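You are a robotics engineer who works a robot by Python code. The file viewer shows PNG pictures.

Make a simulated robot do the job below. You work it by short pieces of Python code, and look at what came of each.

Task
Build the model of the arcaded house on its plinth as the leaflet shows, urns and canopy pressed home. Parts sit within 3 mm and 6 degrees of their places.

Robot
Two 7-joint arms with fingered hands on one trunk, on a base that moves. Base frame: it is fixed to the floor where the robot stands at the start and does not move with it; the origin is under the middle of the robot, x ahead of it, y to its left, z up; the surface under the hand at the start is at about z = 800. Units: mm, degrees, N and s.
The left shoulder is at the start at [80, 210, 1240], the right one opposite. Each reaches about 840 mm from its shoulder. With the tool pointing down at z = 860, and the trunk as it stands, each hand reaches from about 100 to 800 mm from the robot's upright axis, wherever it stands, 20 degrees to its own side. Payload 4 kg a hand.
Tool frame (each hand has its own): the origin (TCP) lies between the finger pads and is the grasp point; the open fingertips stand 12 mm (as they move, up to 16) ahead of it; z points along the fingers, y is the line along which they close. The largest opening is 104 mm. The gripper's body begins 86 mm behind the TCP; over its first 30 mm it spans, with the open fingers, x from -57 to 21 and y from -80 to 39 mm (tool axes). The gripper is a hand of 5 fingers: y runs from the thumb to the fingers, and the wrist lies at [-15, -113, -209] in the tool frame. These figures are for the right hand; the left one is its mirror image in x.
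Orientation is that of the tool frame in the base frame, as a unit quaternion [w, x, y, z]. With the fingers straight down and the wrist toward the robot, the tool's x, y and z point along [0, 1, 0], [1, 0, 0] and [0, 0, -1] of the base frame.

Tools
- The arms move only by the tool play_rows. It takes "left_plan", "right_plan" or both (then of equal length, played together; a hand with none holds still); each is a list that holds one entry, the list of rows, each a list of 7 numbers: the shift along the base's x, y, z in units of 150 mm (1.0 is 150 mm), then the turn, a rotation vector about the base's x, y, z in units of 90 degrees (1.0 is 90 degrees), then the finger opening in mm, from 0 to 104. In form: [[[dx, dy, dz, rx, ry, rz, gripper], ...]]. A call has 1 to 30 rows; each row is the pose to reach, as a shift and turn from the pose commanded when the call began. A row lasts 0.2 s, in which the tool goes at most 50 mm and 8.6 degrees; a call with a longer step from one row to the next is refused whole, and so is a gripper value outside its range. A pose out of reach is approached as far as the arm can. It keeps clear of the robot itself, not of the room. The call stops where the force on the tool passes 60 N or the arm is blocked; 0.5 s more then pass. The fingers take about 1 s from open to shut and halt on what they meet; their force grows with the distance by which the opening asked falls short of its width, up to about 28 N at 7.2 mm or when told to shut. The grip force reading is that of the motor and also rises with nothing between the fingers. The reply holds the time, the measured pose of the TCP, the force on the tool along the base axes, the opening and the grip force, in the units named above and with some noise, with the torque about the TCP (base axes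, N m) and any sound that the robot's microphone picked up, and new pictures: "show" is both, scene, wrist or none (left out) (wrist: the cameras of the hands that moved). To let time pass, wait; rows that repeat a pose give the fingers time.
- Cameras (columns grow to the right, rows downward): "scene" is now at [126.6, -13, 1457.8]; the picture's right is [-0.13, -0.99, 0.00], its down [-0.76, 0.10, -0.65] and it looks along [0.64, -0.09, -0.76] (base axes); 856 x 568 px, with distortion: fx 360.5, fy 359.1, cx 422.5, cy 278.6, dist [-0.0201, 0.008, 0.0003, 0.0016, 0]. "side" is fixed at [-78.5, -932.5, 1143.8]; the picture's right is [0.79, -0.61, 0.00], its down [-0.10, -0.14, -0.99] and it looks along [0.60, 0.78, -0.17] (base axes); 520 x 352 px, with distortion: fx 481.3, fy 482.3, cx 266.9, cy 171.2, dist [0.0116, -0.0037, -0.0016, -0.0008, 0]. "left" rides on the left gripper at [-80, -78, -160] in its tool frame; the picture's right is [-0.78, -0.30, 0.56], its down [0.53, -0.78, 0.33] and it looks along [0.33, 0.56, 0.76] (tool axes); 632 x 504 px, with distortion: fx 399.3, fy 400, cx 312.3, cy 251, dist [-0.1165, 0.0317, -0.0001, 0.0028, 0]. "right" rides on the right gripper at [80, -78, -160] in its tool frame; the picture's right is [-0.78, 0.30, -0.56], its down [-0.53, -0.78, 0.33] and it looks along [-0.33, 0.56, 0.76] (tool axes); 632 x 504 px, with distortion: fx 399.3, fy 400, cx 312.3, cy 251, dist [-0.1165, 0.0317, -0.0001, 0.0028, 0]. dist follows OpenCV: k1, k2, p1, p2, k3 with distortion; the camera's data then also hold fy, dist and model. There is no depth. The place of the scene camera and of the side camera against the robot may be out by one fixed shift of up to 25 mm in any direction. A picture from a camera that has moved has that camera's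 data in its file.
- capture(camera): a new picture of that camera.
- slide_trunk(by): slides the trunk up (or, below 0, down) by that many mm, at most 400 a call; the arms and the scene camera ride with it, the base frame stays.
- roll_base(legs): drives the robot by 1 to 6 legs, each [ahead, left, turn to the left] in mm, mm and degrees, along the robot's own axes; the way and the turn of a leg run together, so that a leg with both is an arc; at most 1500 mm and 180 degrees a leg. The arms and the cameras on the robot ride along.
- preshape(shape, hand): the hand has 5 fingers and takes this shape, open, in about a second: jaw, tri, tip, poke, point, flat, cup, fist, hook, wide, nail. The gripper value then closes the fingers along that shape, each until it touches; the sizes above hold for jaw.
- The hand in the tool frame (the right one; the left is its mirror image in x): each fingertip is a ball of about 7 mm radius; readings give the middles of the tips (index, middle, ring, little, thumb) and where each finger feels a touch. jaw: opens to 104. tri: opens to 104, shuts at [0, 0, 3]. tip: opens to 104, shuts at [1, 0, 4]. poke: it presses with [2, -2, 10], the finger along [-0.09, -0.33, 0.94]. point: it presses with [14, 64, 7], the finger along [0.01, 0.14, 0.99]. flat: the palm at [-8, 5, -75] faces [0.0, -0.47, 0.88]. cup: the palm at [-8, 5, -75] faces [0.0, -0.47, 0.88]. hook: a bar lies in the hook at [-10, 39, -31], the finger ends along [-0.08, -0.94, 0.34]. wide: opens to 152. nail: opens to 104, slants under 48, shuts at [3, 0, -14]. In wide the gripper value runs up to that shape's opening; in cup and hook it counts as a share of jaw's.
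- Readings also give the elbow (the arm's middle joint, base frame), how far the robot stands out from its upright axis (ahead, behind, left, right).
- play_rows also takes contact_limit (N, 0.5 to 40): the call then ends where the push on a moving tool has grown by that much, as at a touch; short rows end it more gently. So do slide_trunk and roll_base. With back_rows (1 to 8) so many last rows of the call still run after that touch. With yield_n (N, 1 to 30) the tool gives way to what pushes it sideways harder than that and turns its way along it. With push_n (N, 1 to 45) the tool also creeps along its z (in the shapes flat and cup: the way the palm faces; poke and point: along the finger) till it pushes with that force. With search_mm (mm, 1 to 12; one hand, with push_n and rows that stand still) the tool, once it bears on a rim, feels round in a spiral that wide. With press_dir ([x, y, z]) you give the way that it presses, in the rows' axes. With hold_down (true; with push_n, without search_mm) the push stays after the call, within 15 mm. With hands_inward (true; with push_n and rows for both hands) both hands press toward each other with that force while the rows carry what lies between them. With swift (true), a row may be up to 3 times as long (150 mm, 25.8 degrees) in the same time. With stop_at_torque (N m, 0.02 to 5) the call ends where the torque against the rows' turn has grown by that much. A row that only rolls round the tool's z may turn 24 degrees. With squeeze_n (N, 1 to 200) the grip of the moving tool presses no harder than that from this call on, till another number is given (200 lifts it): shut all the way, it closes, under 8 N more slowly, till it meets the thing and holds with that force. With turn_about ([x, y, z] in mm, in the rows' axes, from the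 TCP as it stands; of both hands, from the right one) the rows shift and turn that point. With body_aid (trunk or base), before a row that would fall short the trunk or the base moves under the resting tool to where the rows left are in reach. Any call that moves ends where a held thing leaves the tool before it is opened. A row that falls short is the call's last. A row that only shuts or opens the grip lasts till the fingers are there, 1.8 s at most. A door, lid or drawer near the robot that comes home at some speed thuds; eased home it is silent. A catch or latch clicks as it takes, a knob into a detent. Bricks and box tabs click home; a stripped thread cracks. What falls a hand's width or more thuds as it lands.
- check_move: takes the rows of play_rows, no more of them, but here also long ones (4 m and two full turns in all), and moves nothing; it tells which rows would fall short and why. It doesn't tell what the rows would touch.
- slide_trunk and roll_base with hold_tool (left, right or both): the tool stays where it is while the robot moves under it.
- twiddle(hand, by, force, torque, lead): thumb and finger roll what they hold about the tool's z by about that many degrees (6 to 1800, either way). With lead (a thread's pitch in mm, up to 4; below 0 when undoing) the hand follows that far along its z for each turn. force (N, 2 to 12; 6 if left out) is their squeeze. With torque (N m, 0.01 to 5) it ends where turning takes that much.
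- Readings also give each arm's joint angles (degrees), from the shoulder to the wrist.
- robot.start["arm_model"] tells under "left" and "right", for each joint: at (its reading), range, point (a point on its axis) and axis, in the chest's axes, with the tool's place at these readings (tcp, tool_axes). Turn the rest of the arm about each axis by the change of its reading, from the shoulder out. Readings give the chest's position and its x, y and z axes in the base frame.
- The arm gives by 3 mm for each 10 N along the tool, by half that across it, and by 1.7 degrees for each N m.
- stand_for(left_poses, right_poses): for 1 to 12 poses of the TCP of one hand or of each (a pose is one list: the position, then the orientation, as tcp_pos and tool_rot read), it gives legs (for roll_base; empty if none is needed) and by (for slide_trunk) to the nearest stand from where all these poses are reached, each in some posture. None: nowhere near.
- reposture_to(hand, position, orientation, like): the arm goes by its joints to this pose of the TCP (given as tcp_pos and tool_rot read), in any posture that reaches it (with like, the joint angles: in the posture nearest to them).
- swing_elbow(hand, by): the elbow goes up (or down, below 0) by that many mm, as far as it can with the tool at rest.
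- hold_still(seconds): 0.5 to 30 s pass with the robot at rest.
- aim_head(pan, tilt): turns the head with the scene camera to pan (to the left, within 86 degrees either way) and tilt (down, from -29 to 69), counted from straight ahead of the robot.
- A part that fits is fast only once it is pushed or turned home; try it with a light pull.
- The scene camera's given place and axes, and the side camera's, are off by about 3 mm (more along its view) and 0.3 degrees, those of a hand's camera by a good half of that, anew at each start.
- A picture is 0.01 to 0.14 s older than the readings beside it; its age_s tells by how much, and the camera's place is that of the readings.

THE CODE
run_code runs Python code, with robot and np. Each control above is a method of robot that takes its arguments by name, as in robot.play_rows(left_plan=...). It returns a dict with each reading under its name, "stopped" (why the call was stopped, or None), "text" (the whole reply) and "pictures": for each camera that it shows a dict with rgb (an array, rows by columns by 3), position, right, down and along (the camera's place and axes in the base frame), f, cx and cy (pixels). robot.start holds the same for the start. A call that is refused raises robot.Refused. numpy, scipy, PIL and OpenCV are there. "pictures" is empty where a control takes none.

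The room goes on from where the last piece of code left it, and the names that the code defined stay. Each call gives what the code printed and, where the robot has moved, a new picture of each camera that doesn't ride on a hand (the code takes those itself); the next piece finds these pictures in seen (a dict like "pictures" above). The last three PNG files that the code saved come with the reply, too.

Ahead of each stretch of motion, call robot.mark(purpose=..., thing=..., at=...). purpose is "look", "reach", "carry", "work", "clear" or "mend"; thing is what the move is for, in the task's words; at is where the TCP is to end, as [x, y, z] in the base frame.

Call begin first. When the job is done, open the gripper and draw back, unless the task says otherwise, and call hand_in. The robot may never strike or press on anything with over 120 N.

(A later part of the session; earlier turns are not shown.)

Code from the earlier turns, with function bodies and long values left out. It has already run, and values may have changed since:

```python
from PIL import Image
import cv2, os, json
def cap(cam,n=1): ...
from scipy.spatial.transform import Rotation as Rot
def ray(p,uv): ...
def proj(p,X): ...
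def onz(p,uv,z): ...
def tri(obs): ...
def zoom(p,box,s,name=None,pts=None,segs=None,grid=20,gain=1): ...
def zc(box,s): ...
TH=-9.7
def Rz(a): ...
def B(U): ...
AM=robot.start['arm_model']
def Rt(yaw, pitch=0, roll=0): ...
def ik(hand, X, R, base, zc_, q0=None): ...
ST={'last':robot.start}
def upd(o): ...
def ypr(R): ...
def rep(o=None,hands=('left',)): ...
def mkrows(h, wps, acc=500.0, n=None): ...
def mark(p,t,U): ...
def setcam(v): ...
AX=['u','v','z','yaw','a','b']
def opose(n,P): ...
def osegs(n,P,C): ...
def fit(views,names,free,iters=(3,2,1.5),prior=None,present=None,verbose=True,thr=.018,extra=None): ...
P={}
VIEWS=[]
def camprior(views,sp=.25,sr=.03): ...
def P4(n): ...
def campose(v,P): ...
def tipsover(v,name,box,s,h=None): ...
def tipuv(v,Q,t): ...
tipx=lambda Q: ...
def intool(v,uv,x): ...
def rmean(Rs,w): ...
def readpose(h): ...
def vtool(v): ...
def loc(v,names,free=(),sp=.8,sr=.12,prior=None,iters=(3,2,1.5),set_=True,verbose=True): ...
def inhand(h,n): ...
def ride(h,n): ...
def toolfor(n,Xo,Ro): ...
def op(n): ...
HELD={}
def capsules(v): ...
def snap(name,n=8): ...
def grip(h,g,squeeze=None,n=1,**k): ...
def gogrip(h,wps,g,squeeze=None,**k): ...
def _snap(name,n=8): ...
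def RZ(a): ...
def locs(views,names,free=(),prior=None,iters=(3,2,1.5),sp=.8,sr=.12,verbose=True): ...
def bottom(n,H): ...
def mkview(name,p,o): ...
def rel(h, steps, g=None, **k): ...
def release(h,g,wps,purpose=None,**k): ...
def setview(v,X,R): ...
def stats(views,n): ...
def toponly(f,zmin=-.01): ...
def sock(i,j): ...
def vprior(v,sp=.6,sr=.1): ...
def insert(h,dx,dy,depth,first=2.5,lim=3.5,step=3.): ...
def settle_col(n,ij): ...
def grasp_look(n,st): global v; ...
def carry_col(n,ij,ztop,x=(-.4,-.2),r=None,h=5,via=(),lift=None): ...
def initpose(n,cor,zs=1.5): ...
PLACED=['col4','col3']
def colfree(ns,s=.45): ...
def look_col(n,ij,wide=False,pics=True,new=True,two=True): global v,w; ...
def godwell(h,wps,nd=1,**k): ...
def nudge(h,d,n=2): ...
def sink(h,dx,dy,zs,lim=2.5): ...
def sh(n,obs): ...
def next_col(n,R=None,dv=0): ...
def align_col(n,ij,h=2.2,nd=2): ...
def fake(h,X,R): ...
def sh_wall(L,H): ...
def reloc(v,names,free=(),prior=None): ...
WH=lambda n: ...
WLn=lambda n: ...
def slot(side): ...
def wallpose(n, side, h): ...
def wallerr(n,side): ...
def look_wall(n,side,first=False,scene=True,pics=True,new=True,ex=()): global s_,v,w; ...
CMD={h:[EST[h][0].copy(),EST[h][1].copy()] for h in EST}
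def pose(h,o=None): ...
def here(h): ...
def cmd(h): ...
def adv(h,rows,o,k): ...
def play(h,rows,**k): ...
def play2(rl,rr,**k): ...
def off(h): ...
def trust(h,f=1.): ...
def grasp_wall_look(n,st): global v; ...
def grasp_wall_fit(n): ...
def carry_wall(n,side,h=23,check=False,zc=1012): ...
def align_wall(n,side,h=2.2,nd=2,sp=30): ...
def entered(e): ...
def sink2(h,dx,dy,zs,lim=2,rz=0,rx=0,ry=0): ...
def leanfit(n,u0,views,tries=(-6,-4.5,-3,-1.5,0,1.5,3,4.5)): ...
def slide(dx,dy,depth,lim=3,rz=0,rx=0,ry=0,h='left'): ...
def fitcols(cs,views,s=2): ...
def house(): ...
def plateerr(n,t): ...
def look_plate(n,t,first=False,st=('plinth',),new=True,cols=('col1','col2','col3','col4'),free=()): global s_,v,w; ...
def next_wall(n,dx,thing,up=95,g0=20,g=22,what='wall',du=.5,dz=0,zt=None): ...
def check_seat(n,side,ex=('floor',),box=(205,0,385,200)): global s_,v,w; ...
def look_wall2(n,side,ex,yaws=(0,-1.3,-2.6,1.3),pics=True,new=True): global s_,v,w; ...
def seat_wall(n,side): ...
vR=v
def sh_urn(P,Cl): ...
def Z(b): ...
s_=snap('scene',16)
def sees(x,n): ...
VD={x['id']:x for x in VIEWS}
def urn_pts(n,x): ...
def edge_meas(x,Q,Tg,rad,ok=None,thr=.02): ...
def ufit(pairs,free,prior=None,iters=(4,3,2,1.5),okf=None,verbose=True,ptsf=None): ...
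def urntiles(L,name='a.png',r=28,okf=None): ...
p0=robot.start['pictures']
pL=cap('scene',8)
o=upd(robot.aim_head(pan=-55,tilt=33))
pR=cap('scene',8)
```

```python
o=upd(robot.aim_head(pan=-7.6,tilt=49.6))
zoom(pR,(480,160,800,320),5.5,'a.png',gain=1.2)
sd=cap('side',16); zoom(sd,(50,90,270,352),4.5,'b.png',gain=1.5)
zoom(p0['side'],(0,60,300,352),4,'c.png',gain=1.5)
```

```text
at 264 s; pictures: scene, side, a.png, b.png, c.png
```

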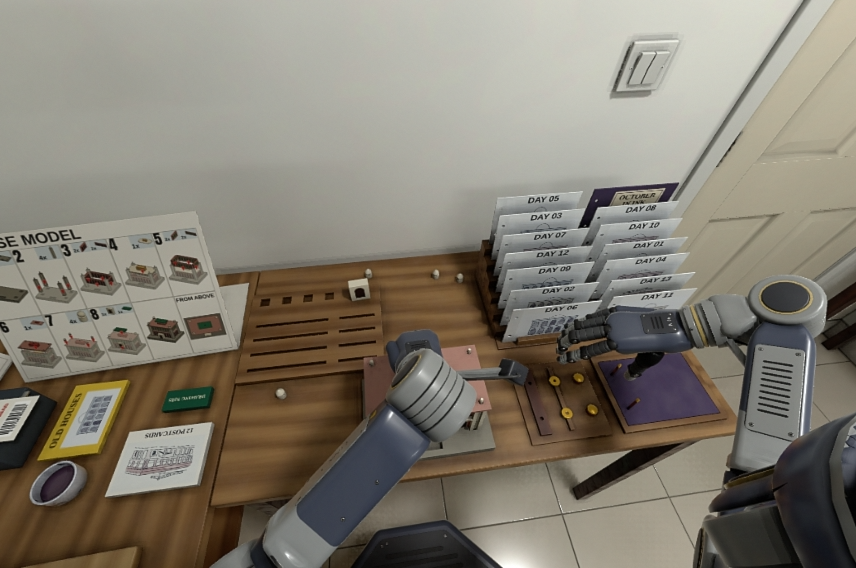

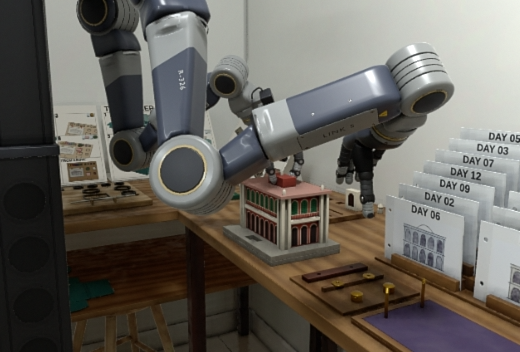

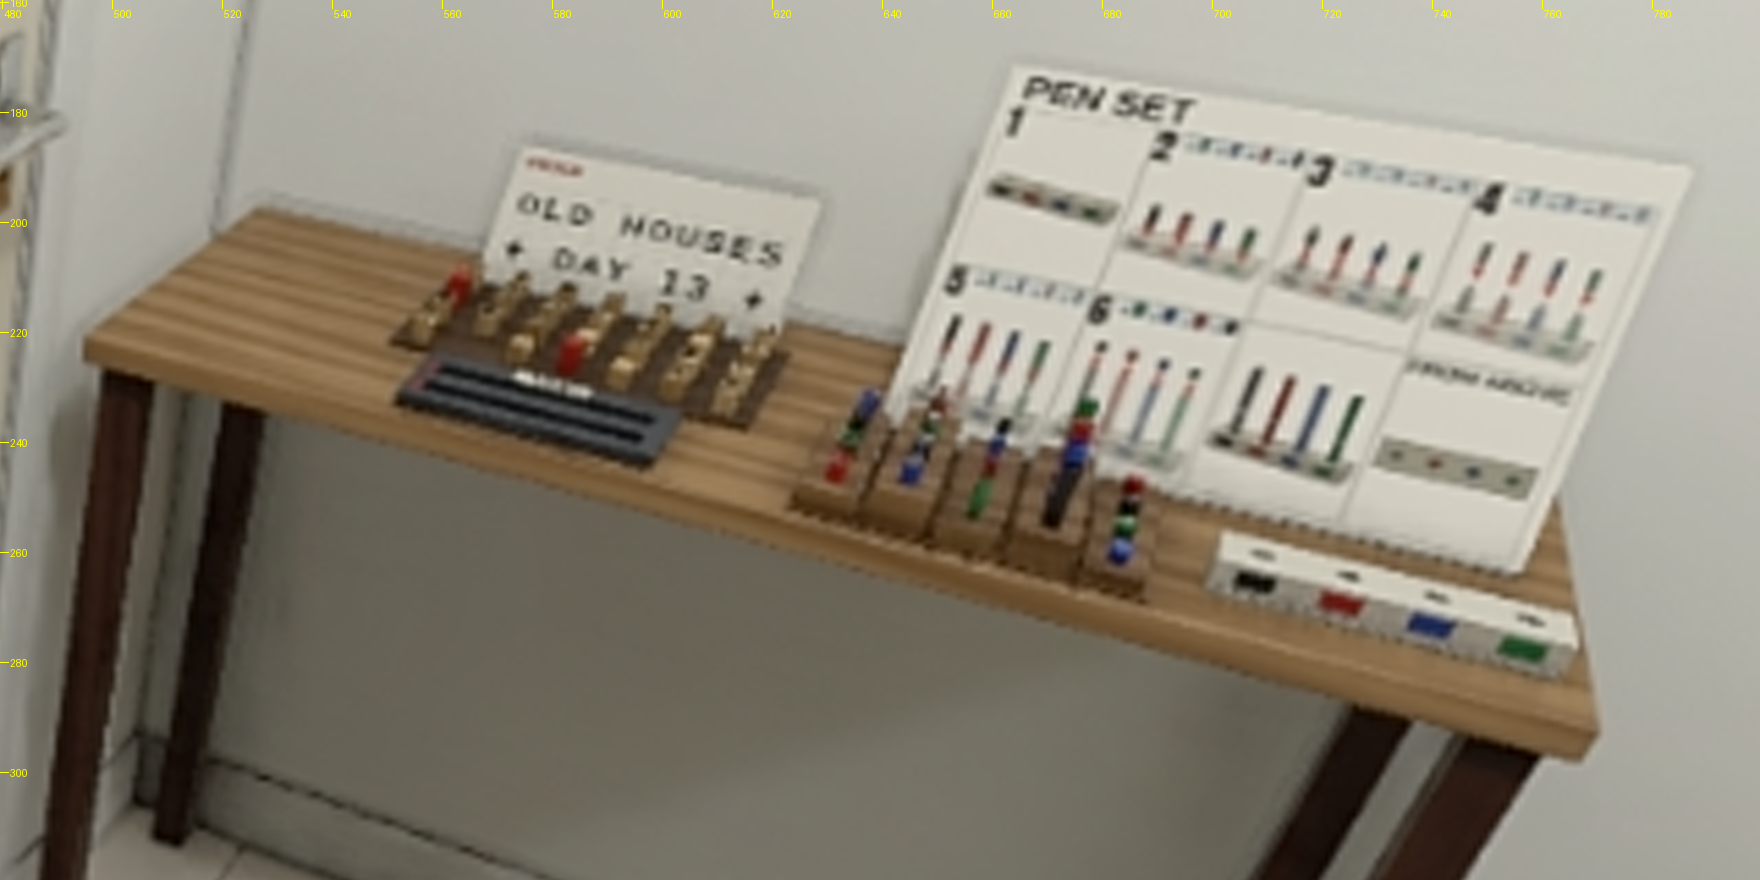

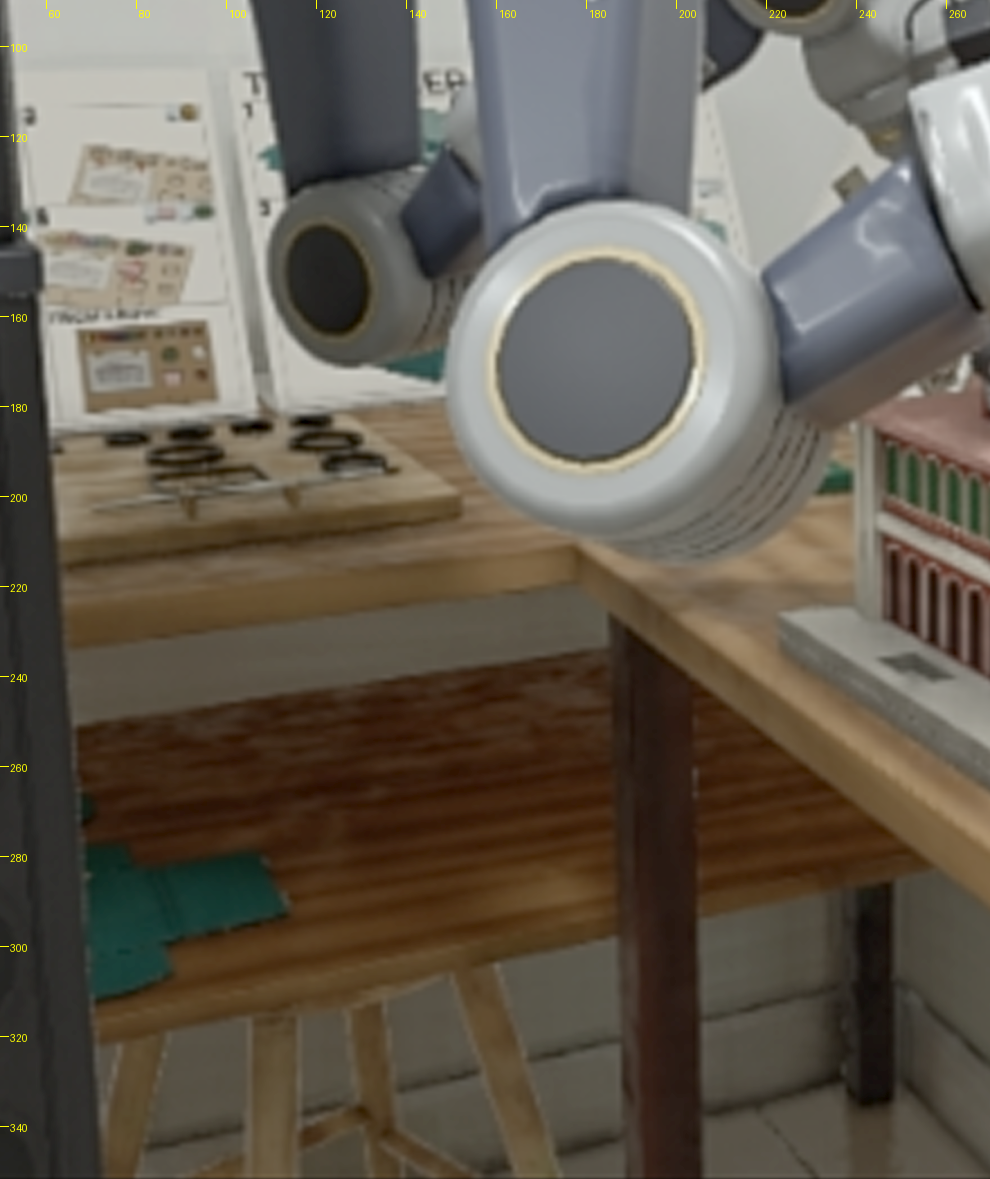

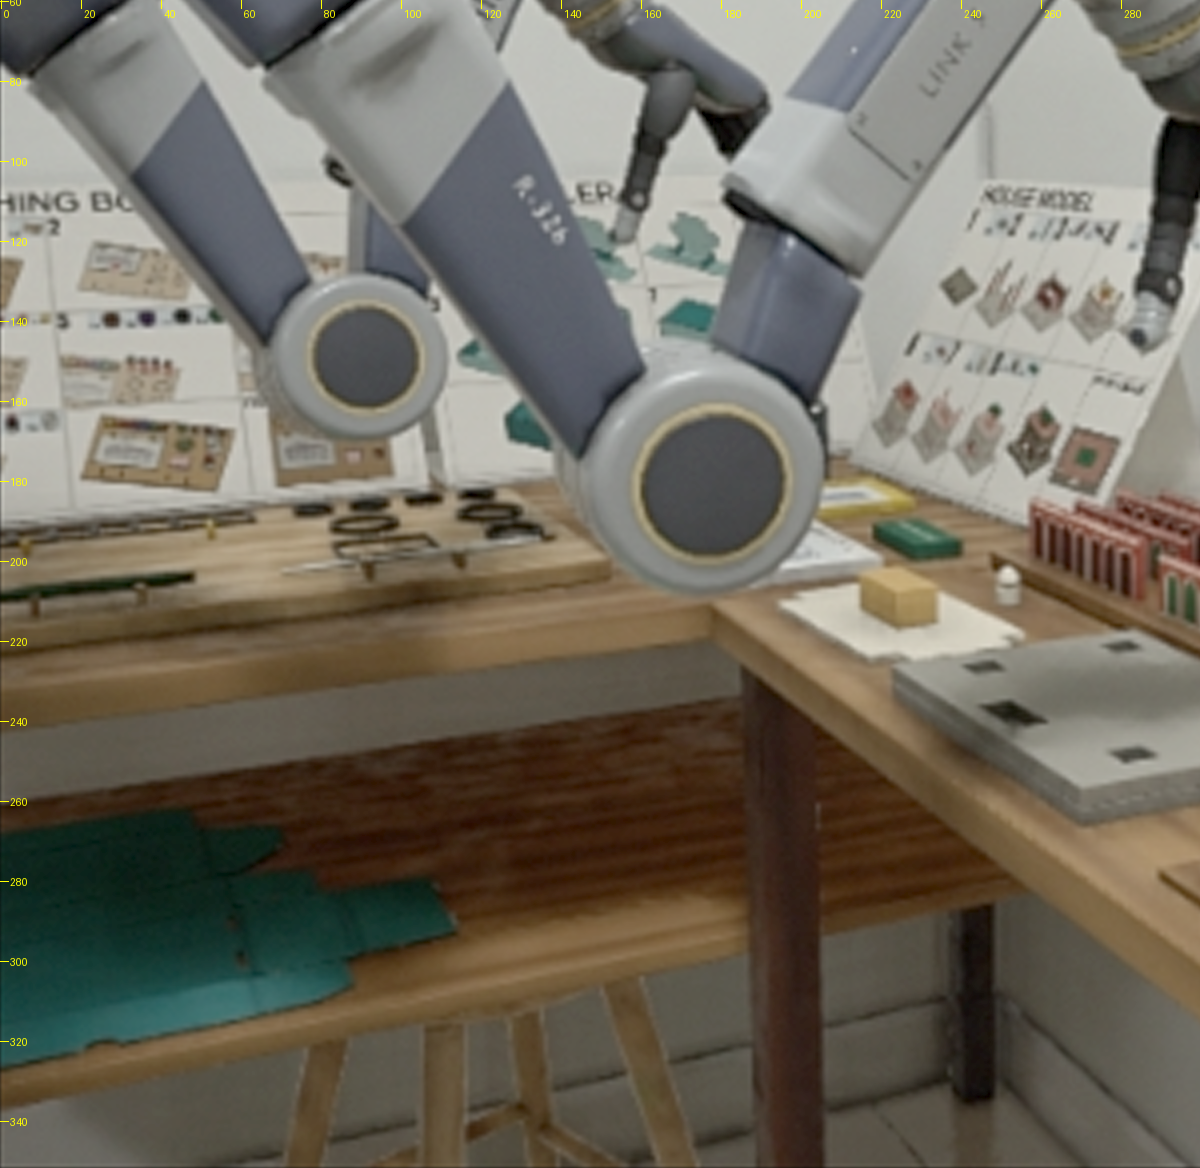

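```python
base=(196.3,-46.4,-9.2)
for h,U,R in (('left',[931,35,816],Rt(0)),('left',[931,35,816],Rt(-15)),('left',[906,-134,816],Rt(-25)),('left',[887,-191,816],Rt(-37)),('right',[906,-134,816],Rt(0)),('right',[887,-191,816],Rt(0)),('right',[931,35,816],Rt(20))):
    for zc_ in (1290,1190):
        print(h,U,ypr(R),zc_,ik(h,B(U),R,base,zc_))
zoom(vR,(330,0,632,260),4,'a.png',gain=1.6); zoom(VD['v94'],(400,0,632,240),4.5,'b.png',gain=1.5); zoom(VD['v20'],(250,0,632,300),3.2,'c.png',gain=1.5)
```

```text
left [931, 35, 816] [ 0. -0.  0.] 1290 (array([-16.82,  63.77,  70.31,   2.  , -87.28, -28.09,  27.29]), np.float64(19.543756068151332), np.float64(4.440892098500626e-16))
left [931, 35, 816] [ 0. -0.  0.] 1190 (array([-16.34,  63.94,   2.87,  19.08, -14.63, -47.73,  20.17]), np.float64(0.000732943870952281), np.float64(17.080971072511915))
left [931, 35, 816] [-15.  -0.   0.] 1290 (array([-13.97,  64.04,  86.02,   2.  , -80.26, -25.92,  -7.18]), np.float64(20.02399823080398), np.float64(4.440892098500626e-16))
left [931, 35, 816] [-15.  -0.   0.] 1190 (array([-13.79,  64.24,   5.92,  18.59,  -2.34, -45.99,  -4.99]), np.float64(0.0007787246091405304), np.float64(16.589256008738037))
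left [906, -134, 816] [-25.  -0.   0.] 1290 (array([-28.64,  64.81,  88.87,   2.  , -89.68, -24.26,   2.54]), np.float64(50.03473449116841), np.float64(4.440892098500626e-16))
left [906, -134, 816] [-25.  -0.   0.] 1190 (array([-28.41,  73.56,  65.6 ,   2.  , -66.17, -35.84,   1.81]), np.float64(18.558545218606536), np.float64(4.440892098500626e-16))
left [887, -191, 816] [-37.  -0.   0.] 1290 (array([-30.02,  64.95, -80.82,   2.  ,  85.73, -24.01,  -9.19]), np.float64(62.06329839405707), np.float64(4.440892098500626e-16))
left [887, -191, 816] [-37.  -0.   0.] 1190 (array([-30.79,  73.06,  -8.27,   2.  ,  14.24, -35.68,  -9.75]), np.float64(30.87827682931955), np.float64(4.440892098500626e-16))
right [906, -134, 816] [ 0. -0.  0.] 1290 (array([ -4.88,  52.09, -12.78,  21.76,   0.37, -37.45,  16.34]), np.float64(0.0004438154009697862), np.float64(19.763189363457528))
right [906, -134, 816] [ 0. -0.  0.] 1190 (array([ -2.49,  51.08, -13.25,  43.07,   1.79, -57.39,  14.28]), np.float64(7.005284905386584e-05), np.float64(41.073760609587616))
right [887, -191, 816] [ 0. -0.  0.] 1290 (array([  0.55,  44.27,  -5.5 ,  34.83,   1.12, -42.22,   4.59]), np.float64(4.2003309230016773e-05), np.float64(32.827228211733264))
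right [887, -191, 816] [ 0. -0.  0.] 1190 (array([  2.22,  45.34,  -7.6 ,  52.38,   2.48, -60.7 ,   4.94]), np.float64(0.00012185867104856413), np.float64(50.381574463995015))
right [931, 35, 816] [20. -0.  0.] 1290 (array([-21.07,  64.57,  89.09,   2.  , -87.65, -24.71,  -0.74]), np.float64(40.02410527299782), np.float64(4.440892098500626e-16))
right [931, 35, 816] [20. -0.  0.] 1190 (array([-20.67,  73.27,  50.85,   2.  , -49.96, -36.9 ,  -0.62]), np.float64(8.415481936794995), np.float64(4.440892098500626e-16))
at 264 s; pictures: a.png, b.png, c.png
```

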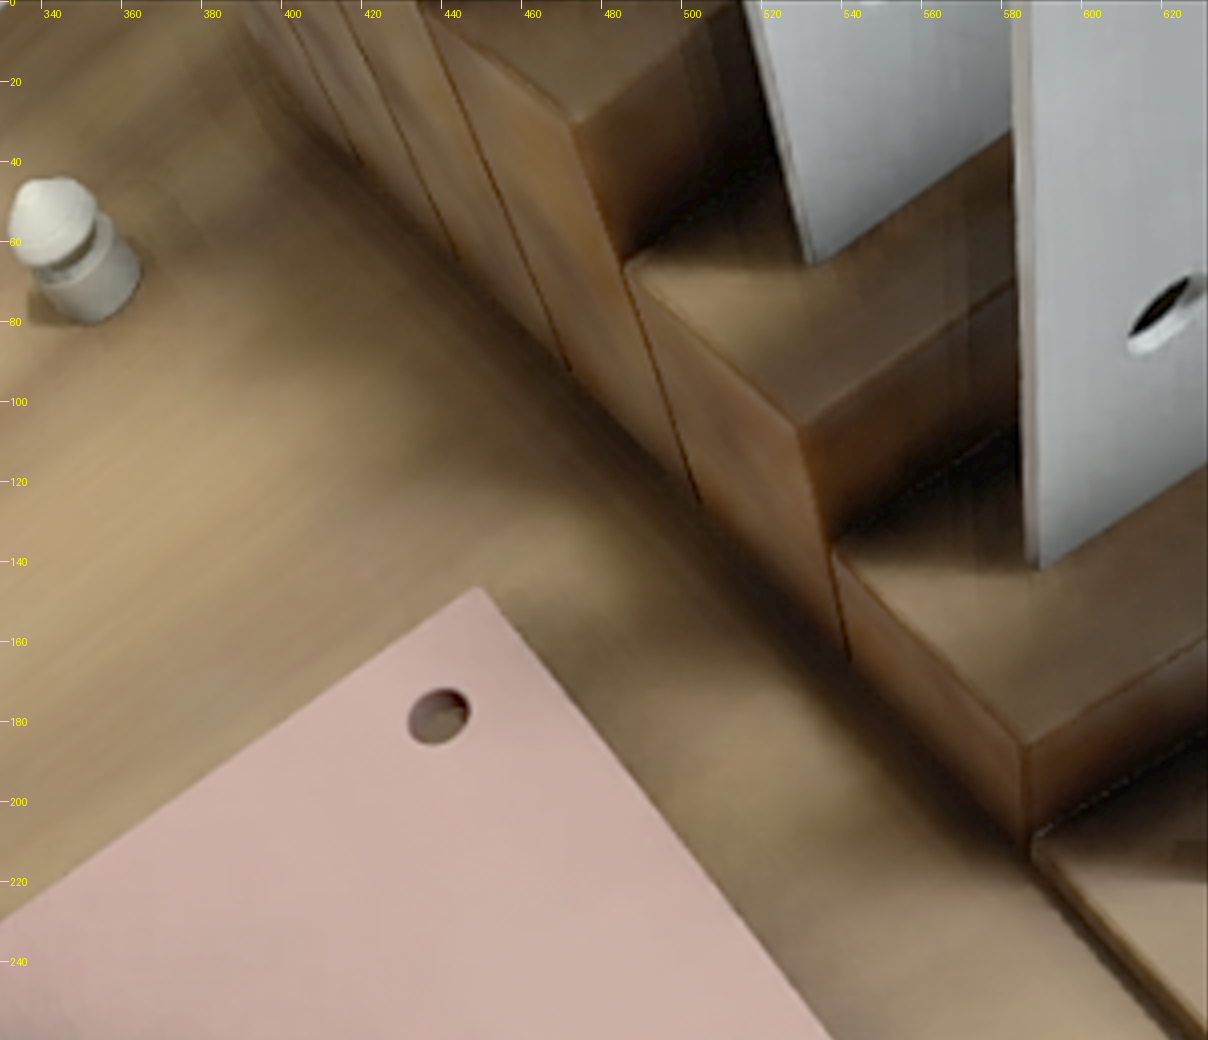

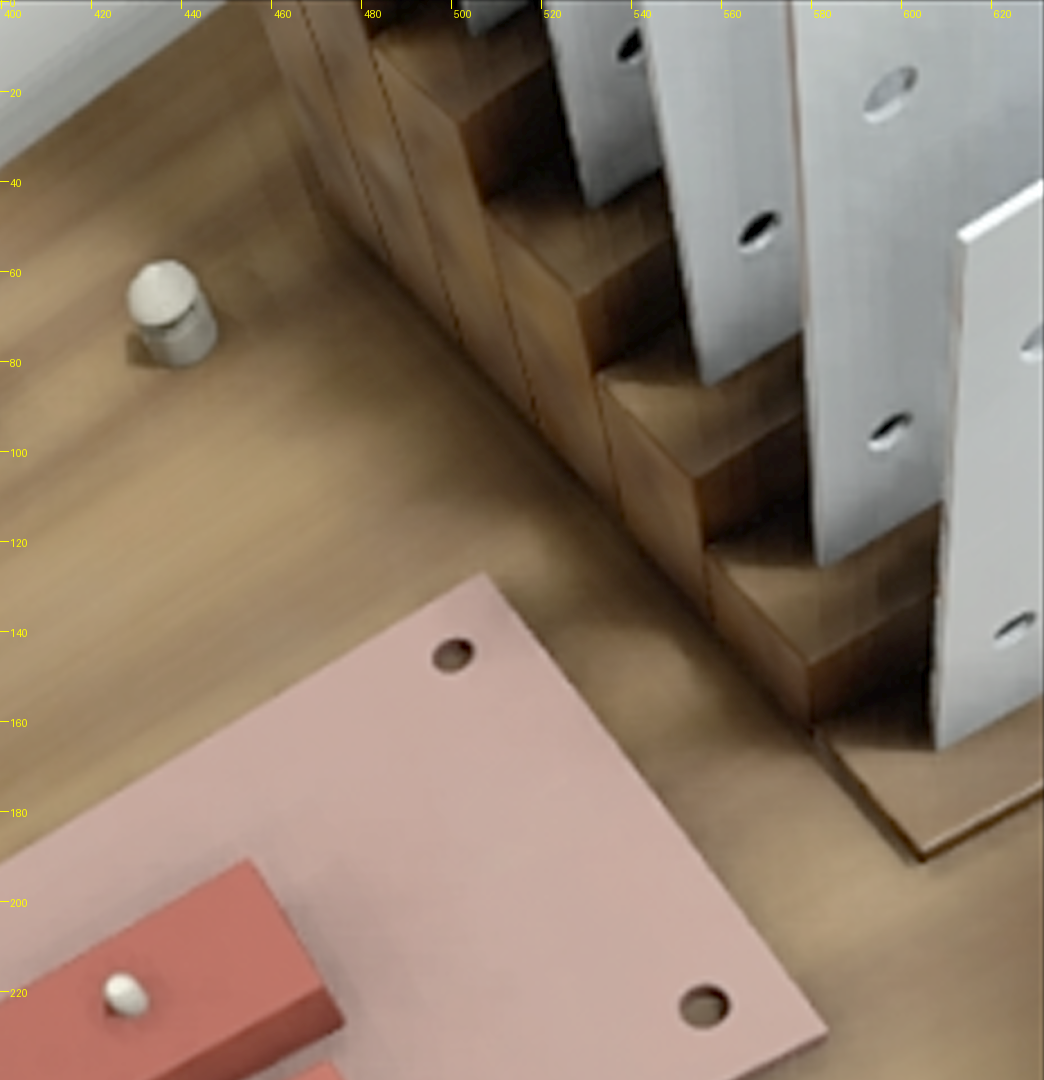

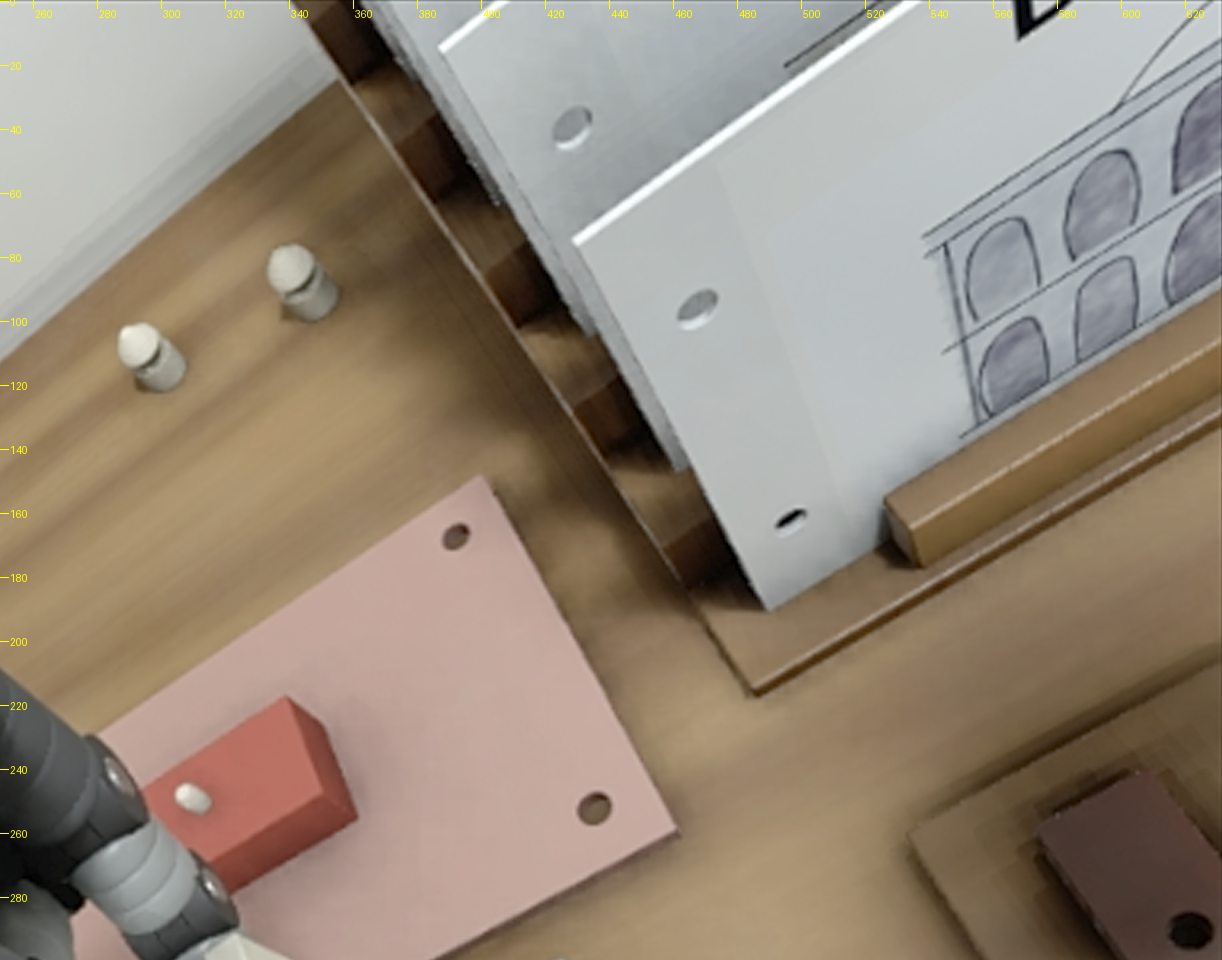

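```python
a_=zc((330,0),4); b_=zc((400,0),4.5); c_=zc((250,0),3.2); x1,x2,x3=vR,VD['v94'],VD['v20']
for x in (x1,x2,x3): setcam(x)
for nm,obs in (('step1 front top',[(x1,a_(1025,742)),(x2,b_(808,662))]),('step2',[(x1,a_(802,428)),(x2,b_(697,476))]),('step3',[(x1,a_(578,122)),(x2,b_(578,295))]),
  ('sheet2 bottom',[(x1,a_(1035,570)),(x2,b_(822,566))]),('sheet3 bottom',[(x1,a_(815,264)),(x2,b_(708,385))]),('sheet1 top',[(x2,b_(960,236)),(x3,c_(574,241))]),('base corner',[(x2,b_(922,852)),(x3,c_(755,690))]),('sheet1 bot',[(x2,b_(940,748)),(x3,c_(770,608))])):
    print(nm,tri(obs))
print('back foot',onz(x1,a_(290,105),798.6),onz(x2,b_(335,205),798.6),'table back',onz(x2,b_(100,90),798.6),onz(x3,c_(200,185),798.6))
s_=snap('scene',10); locs([s_],['plinth','rack','roof','porch'],verbose=False,iters=(6,4,3,2))
pRv=mkview('scene',pR,ST['last']); pRv['id']='vR_'; 
for i in range(6): P['vR_.c%d'%i]=0.
setcam(pRv)
for nm,a,b in (('sheet7 top',(997/2,397/2),(402/2,718/2)),('sheet6 top',(997/2,432/2),(428/2,745/2)),('sheet5',(1003/2,470/2),(456/2,783/2)),('step top back',(965/2,481/2),(427/2,810/2))):
    print(nm,tri([(s_,np.array(a)),(pRv,np.array(b))]),'on v=-247:',(lambda C,d:C+d*(-247-C[1])/d[1])(s_['position'],np.ravel(ray(s_,np.array(a)))))
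```

```text
step1 front top (array([ 706.04, -232.3 ,  835.57]), [array([ 0.4, -0.3]), array([-0.2,  0.1])])
step2 (array([ 931.99, -325.06,  574.72]), [array([-0.,  0.]), array([ 0., -0.])])
step3 (array([ 783.86, -240.04,  853.59]), [array([ 0.3, -0.2]), array([-0.2,  0.1])])
sheet2 bottom (array([ 717.77, -242.13,  839.64]), [array([ 0.8, -1.2]), array([-0.4,  0.6])])
sheet3 bottom (array([ 771.3 , -254.65,  826.86]), [array([-0.7,  0. ]), array([0.4, 0. ])])
sheet1 top (array([ 692.45, -247.11,  930.43]), [array([-0. ,  0.1]), array([-0. , -0.1])])
base corner (array([ 681.1, -236. ,  803.1]), [array([0., 0.]), array([-0., -0.])])
sheet1 bot (array([ 695.01, -248.04,  806.33]), [array([-0. , -0.2]), array([0. , 0.2])])
back foot [[ 891.29 -234.37  798.6 ]] [[ 897.24 -236.28  798.6 ]] table back [[ 986.98 -213.82  798.6 ]] [[ 988.23 -173.73  798.6 ]]
sheet7 top (array([ 849.58, -235.53, 1076.55]), [array([-0.1, -0.8]), array([0.6, 0.7])]) on v=-247: [ 876.76 -247.   1053.31]
sheet6 top (array([ 864.67, -248.96, 1021.29]), [array([-0.1, -1. ]), array([0.7, 0.9])]) on v=-247: [ 858.43 -247.   1023.94]
sheet5 (array([ 814.45, -242.92, 1013.09]), [array([-0., -0.]), array([0., 0.])]) on v=-247: [ 823.56 -247.   1004.24]
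step top back (array([ 869.89, -226.83,  949.54]), [array([-0.1, -0.6]), array([0.4, 0.5])]) on v=-247: [ 922.95 -247.    895.38]
at 264 s; pictures: none, as the robot has not moved
```

```python
print(AM['left']['range'])
poses={'A':([635,216,816],Rt(0)),'B':([931,35,816],Rt(0)),'C':([906,-134,816],Rt(-20)),'D':([887,-191,816],Rt(-30,0,-6)),'Dup':([880,-170,960],Rt(-30,0,-6)),'porch':([855,55,860],Rt(4.5)),
 'p2':([526,25,945],Rt(-20)),'p2h':([526,25,985],Rt(-20)),'p3':([526,-145,945],Rt(-30,0,-6)),'p4':([616,-145,945],Rt(-30)),'p1':([616,25,945],Rt(0)),'slot':([502,-60,858],Rt(-90)),'slot0':([502,-60,858],Rt(0,30)),'can':([571,-60,955],Rt(0))}
q0=np.array(ST['last']['left_joint angles'])
for du,dv,zc_ in ((0,-130,1190),(60,-60,1240),(80,0,1290),(80,-60,1290),(50,-100,1290),(40,-80,1190),(60,0,1190),(100,-40,1290)):
    b=B([201+du,-12.3+dv,0]); out=[]
    for k,(U,R) in poses.items():
        q,e_,m=ik('left',B(U),R,(b[0],b[1],-9.2),zc_,q0); out.append('%s %.0f/%.0f'%(k,e_,m))
    print(du,dv,zc_,' '.join(out))
```

```text
[[-107.0, 107.0], [-66.0, 124.0], [-147.0, 147.0], [2.0, 147.0], [-164.0, 164.0], [-115.0, 115.0], [-172.0, 172.0]]
0 -130 1190 A 0/33 B 0/30 C 0/25 D 0/19 Dup 0/40 porch 0/45 p2 0/3 p2h 0/3 p3 0/8 p4 0/13 p1 0/9 slot 3/0 slot0 0/21 can 0/4
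60 -60 1240 A 0/34 B 0/45 C 0/33 D 0/26 Dup 0/46 porch 0/46 p2 0/1 p2h 13/0 p3 0/19 p4 0/21 p1 0/16 slot 0/27 slot0 0/36 can 0/7
80 0 1290 A 0/38 B 0/37 C 0/11 D 5/0 Dup 0/43 porch 0/52 p2 0/12 p2h 0/7 p3 0/28 p4 0/30 p1 0/24 slot 0/37 slot0 0/28 can 0/12
80 -60 1290 A 0/40 B 0/43 C 0/30 D 0/23 Dup 0/49 porch 0/53 p2 0/6 p2h 0/0 p3 0/25 p4 0/30 p1 0/18 slot 0/32 slot0 0/35 can 0/17
50 -100 1290 A 0/47 B 0/33 C 0/24 D 0/16 Dup 0/48 porch 0/56 p2 0/7 p2h 0/1 p3 0/22 p4 0/32 p1 0/20 slot 0/34 slot0 0/33 can 0/20
40 -80 1190 A 0/32 B 0/46 C 0/37 D 0/31 Dup 0/38 porch 0/40 p2 9/0 p2h 13/0 p3 0/7 p4 0/12 p1 0/6 slot 0/11 slot0 0/27 can 0/5
60 0 1190 A 0/24 B 0/47 C 0/27 D 0/18 Dup 0/41 porch 0/38 p2 0/1 p2h 0/0 p3 0/8 p4 0/15 p1 0/5 slot 0/19 slot0 0/21 can 0/4
100 -40 1290 A 0/37 B 0/48 C 0/34 D 0/27 Dup 0/47 porch 0/52 p2 0/7 p2h 0/0 p3 0/27 p4 0/29 p1 0/18 slot 0/31 slot0 0/31 can 0/13
at 264 s; pictures: none, as the robot has not moved
```

```python
HELD.pop('roof',None); print(op('roof'))
def reach_urn(n,R,g0,what,zt=985,via=None,sq=16,g=34,rise=True):
    X0,R0=cmd('left'); c=op(n); Rtab=Rz(-TH)@R; G=c[:3]+[0,0,13]-Rtab@[0,1,3.7]
    wp=[]
    if rise:
        mark('clear',what,[X0[0],X0[1],zt]); play('left',[[0,0,0,0,0,0,g0]])
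        wp=[([X0[0],X0[1],zt-18],R0,g0,100,3),([X0[0],X0[1],zt+15],R0,g0,150,25)]
    mark('reach','urn',G)
    wp+=list(via or [([G[0],G[1],zt-20],R,g,210,50)])+[(G+[0,0,22],R,g,140,2),(G,R,g,40)]
    rows=mkrows('left',wp); last=rows[-1].copy(); last[6]=0
    print(len(rows),G); o=play('left',np.vstack([rows,last]),squeeze_n=sq); rep(o); print(o['left_fingertips'],ST['dev']); return o
o=reach_urn('uA',Rt(0),46,'roof')
v=snap('left'); w=snap('right'); s_=snap('scene',10); reloc(v,['rack','plinth','porch']); off('left')
I1=zoom(v,(260,260,400,400),6,pts=urn_pts('uA',v)[0]); I2=zoom(v,(260,260,400,400),6)
I=Image.new('RGB',(1680,840)); I.paste(I1,(0,0)); I.paste(I2,(840,0)); I.save('a.png')
```

```text
[570.22 -59.2  927.16   0.25   0.12  -0.02]
18 [634.25 216.36 815.4 ]
left t 271.3 uvz [633.  216.4 816.8] ypr [ 0.   0.1 -0.1] F [-0.2 -0.7  0.6] M [-0.03, -0.02, 0.02] gap 7.6 gf 16.3 stop None
    left joints allow a turn about the tool's z of: [200.0, -190.0] / left_touch: [[-5.9, 5.5, 4.0], [4.9, 4.4, 4.4], -, -, [0.6, -7.1, 2.8]]
[[-8.9, 10.2, 3.9], [9.1, 7.9, 3.2], [24.9, -7.9, -57.6], [36.5, -8.3, -62.7], [-0.6, -12.2, 2.1]] [-0.83  0.11  0.92]
 | n [48] mad [0.06]
   left tcp [633.75 215.77 815.66] shift [-0.09  0.67  0.1 ] vs raw [ 0.33 -0.69 -0.66] ypr [ 0.05  0.07 -0.18]
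actual-cmd [-0.5  -0.58  0.26] [-0.18 -0.07  0.05]
at 271 s; pictures: scene, side, a.png
```

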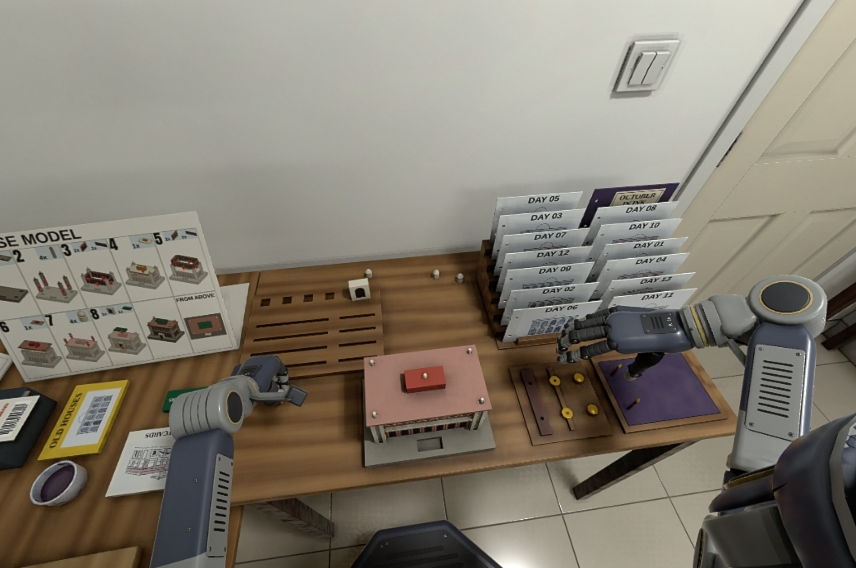

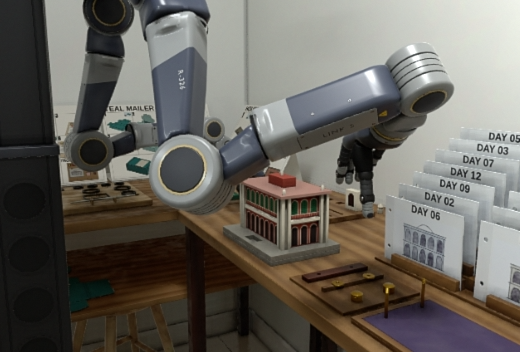

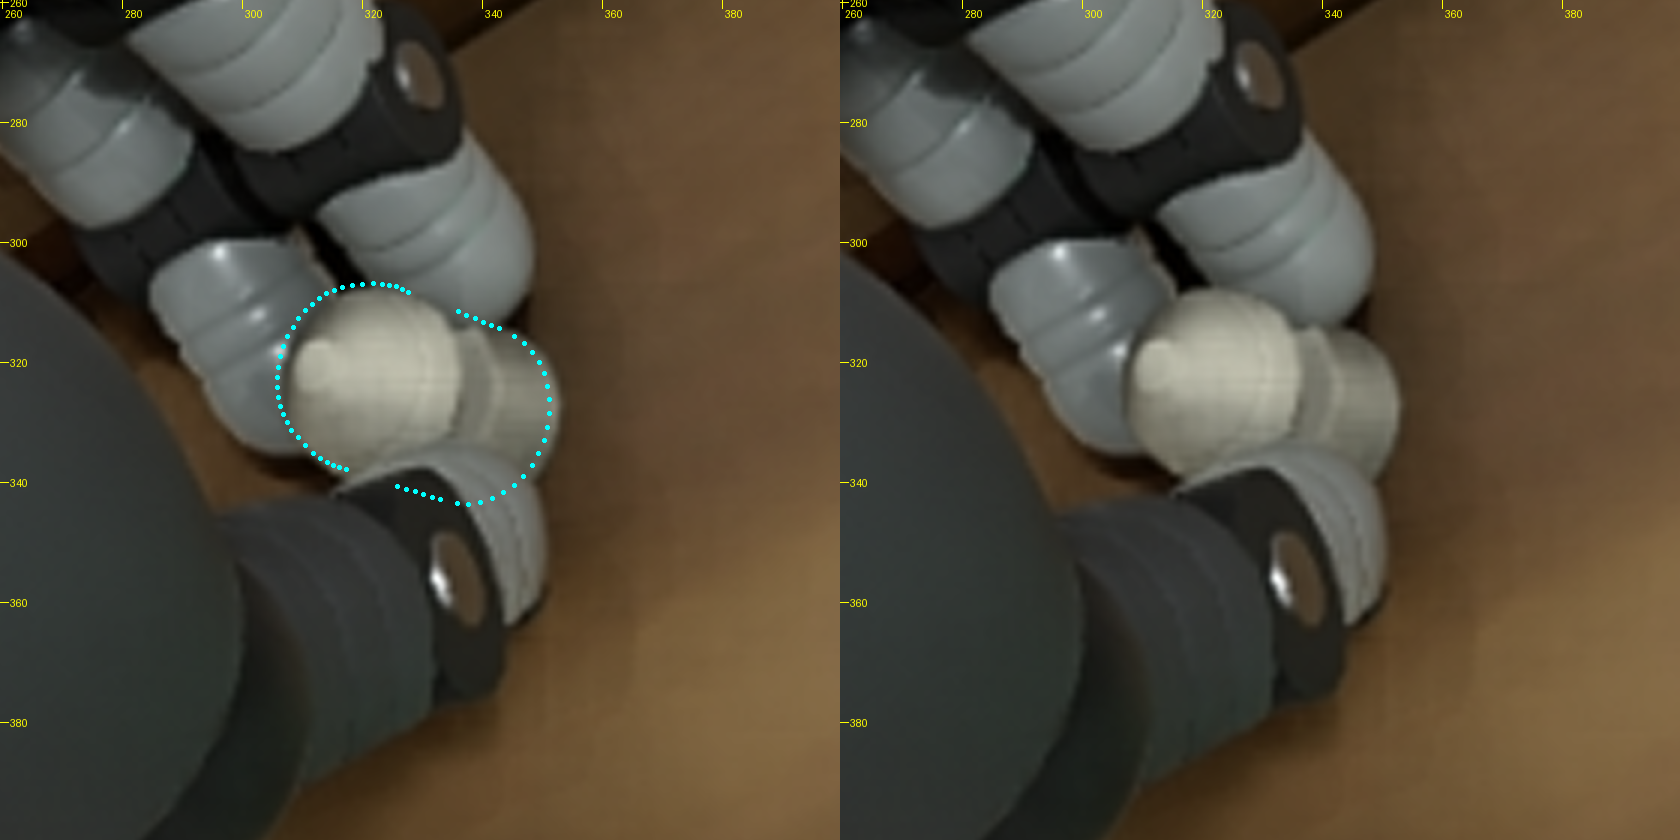

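```python
def ok_left(x,n,Q):
    q=proj(x,Q); ok=np.ones(len(Q),bool)
    if x['name']=='left' and n in HELD or (x['name']=='left' and np.linalg.norm(op(n)[:3]-x['tcp'])<30):
        th=np.float32([(308,341),(322,332),(335,330),(347,335),(354,345),(354,380),(300,380)])
        ok&=np.array([cv2.pointPolygonTest(th,(float(a),float(b)),False)<0 for a,b in q])
    return ok
P.update(uh_z3=24.,uh_r3=2.5,uh_z2=19.,uh_r2=7.2)
def grasp_urn_fit(n):
    X,R=here('left'); c=X+(Rz(-TH)@R)@[0,-.5,0]; P[n+'.u'],P[n+'.v']=map(float,c[:2]); P[n+'.a']=P[n+'.b']=0.
    ufit([(v,n)],[n+'.u',n+'.v',n+'.a',n+'.b'],prior={n+'.a':(0,1.5),n+'.b':(0,1.5)},iters=(4,3,2,1.5),okf=ok_left); HELD[n]=inhand('left',n); print('inhand',HELD[n][0],HELD[n][1][:,2])
grasp_urn_fit('uA'); urntiles([(v,'uA')],'b.png',r=35,okf=ok_left)
P.update(pg_r=2.95,pg_z1=15.3,pg_z2=17.,pg_r2=2.)
def peg_pts(n,x):
    X,R=opose(n,P); Cl=R.T@(x['position']-X); d=Cl-[0,0,12]; d/=np.linalg.norm(d); e1=np.cross([0,0,1],d); e1/=np.linalg.norm(e1); e2=np.cross(d,e1); az=np.arctan2(Cl[1],Cl[0]); r=P['pg_r']; Q=[];Tg=[]
    for s in (-1,1):
        for z in np.linspace(8,14.5,6): Q.append((r*np.cos(az+s*np.pi/2),r*np.sin(az+s*np.pi/2),z)); Tg.append((0,0,1))
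    pr=np.array([(P['pg_z1'],r),(P['pg_z2'],P['pg_r2'])])
    for t in np.radians(np.arange(10,171,16)):
        nn=e1*np.cos(t)+e2*np.sin(t); h=np.hypot(nn[0],nn[1]); sc=pr[:,1]*h+pr[:,0]*nn[2]; wv=np.exp((sc-sc.max())/.1); wv/=wv.sum(); z,rr=wv@pr
        Q.append((rr*nn[0]/h,rr*nn[1]/h,z)); Tg.append(np.cross(nn,d))
    return X+np.array(Q)@R.T,np.array(Tg,float)@R.T
STH=['plinth','roof','S2','L1','S3','rack']
locs([w,s_],STH+PLACED,verbose=False,iters=(4,3,2,1.5))
fit([w,s_,VD['v212']],['roof'],['roof'],iters=(2,1.5),prior={'roof.'+k:(None,.3) for k in AX})
for c in PLACED: P[c+'.a']=P[c+'.b']=0.
ufit([(x,c) for c in PLACED for x in (w,VD['v212'])  if not (c=='col1' and x is not w)],[c+k for c in PLACED for k in ('.u','.v')]+['pg_r','pg_z2','pg_z1'],prior={**{c+k:(None,.7) for c in PLACED for k in ('.u','.v')},'pg_r':(3,.2),'pg_z2':(17,.7),'pg_z1':(15.3,.7)},iters=(2.5,2,1.5),ptsf=peg_pts)
def urn_target(n,c,h,R):
    # tool pose that puts the urn's bottom h over the peg tip, upright, the hand turned as little from R as needed
    p,Ri=HELD[n]; Rtab=Rz(-TH)@R; ax=Rtab@Ri[:,2]; k=np.cross(ax,[0,0,1]); Rtab=Rot.from_rotvec(k/(np.linalg.norm(k)+1e-12)*np.arcsin(np.linalg.norm(k))).as_matrix()@Rtab
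    return op(c)[:3]+[0,0,P['pg_z2']+h]-Rtab@p,Rz(TH)@Rtab
def carry_urn(n,c,R,h=7,via=None,zt=990):
    X0,R0=cmd('left'); Xt,Rt_=urn_target(n,c,h,R); mark('carry','urn',Xt-[0,0,h+11]); print(Xt,ypr(Rt_))
    wp=[(X0+[0,0,12],R0,0,50,4)]+(via or [([X0[0],X0[1],zt],R0,0,180,55)])+[([Xt[0],Xt[1],zt],Rt_,0,200,16),(Xt,Rt_,0,45)]
    o=godwell('left',wp,nd=2); print(ST['dev'],o['left_joint angles']); ride('left',n)
carry_urn('uA','col2',Rt(-15))
v=snap('left'); w=snap('right'); s_=snap('scene',10); locs([v,w,s_],STH+PLACED,iters=(5,4,3,2,1.5),sp=1.,sr=.12); ride('left','uA')
I1=zoom(v,(270,270,390,390),7,pts=np.vstack([urn_pts('uA',v)[0],peg_pts('col2',v)[0]])); c=proj(w,op('uA')[:3])[0].astype(int); I2=zoom(w,(c[0]-30,c[1]-30,c[0]+30,c[1]+30),14,pts=np.vstack([urn_pts('uA',w)[0],peg_pts('col2',w)[0]]))
I=Image.new('RGB',(1680,840)); I.paste(I1,(0,0)); I.paste(I2,(840,0)); I.save('a.png')
```

```text
uA.u 634.70(0.19); uA.v 215.63(0.13); uA.a -0.64(0.86); uA.b -1.43(0.69) | [('v218', 47, 0.3)]
inhand [-0.09  0.93 16.96] [ 0.02 -0.01 -1.  ]
n 914 mad 0.20 roof.u 570.26(0.04); roof.v -59.20(0.03); roof.z 927.15(0.06); roof.yaw 0.24(0.04); roof.a 0.13(0.08); roof.b -0.05(0.05)
col4.u 615.67(0.14); col4.v -144.73(0.08); col3.u 526.03(0.11); col3.v -144.85(0.06); col2.u 525.58(0.08); col2.v 25.60(0.23); col1.u 615.46(0.32); col1.v 25.12(0.54); pg_r 2.86(0.04); pg_z2 15.93(0.14); pg_z1 14.36(0.30) | [('v219', 23, 0.31), ('v212', 23, 0.1), ('v219', 23, 0.3), ('v212', 23, 0.3), ('v219', 23, 0.21), ('v212', 23, 0.1), ('v219', 23, 0.4)]
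[524.77  25.52 961.29] [-14.99  -0.58   1.26]
left t 274.9 uvz [525.4  27.  960.9] ypr [-14.9  -0.6   1. ] F [ 0.1  0.2 -0.1] M [-0.02, -0.0, -0.01] gap 5.7 gf 16.0 stop None
    left joints allow a turn about the tool's z of: [80.0, -40.0] / left_mean force: [0.21, -0.19, -0.26] / left_touch: [[-7.3, 6.7, 4.8], [5.3, 5.5, 5.2], -, -, [-0.6, -7.1, 3.5]]
[-0.01  1.69 -0.71] [-32.8, -6.2, -10.5, 128.5, -18.0, -89.3, 22.1]
 | n [950, 1143, 392] mad [0.23, 0.14, 0.17]
   left tcp [523.88  27.79 960.26] shift [-0.88  1.42 -0.68] vs raw [-0.88  0.57 -0.33] ypr [-14.94  -0.43   1.23]
   right tcp [ 545.34 -334.53  964.54] shift [-0.28 -0.15 -0.1 ] vs raw [-0.12  0.3   0.14] ypr [72.01 13.95 -0.14]
at 275 s; pictures: scene, side, b.png, a.png
```

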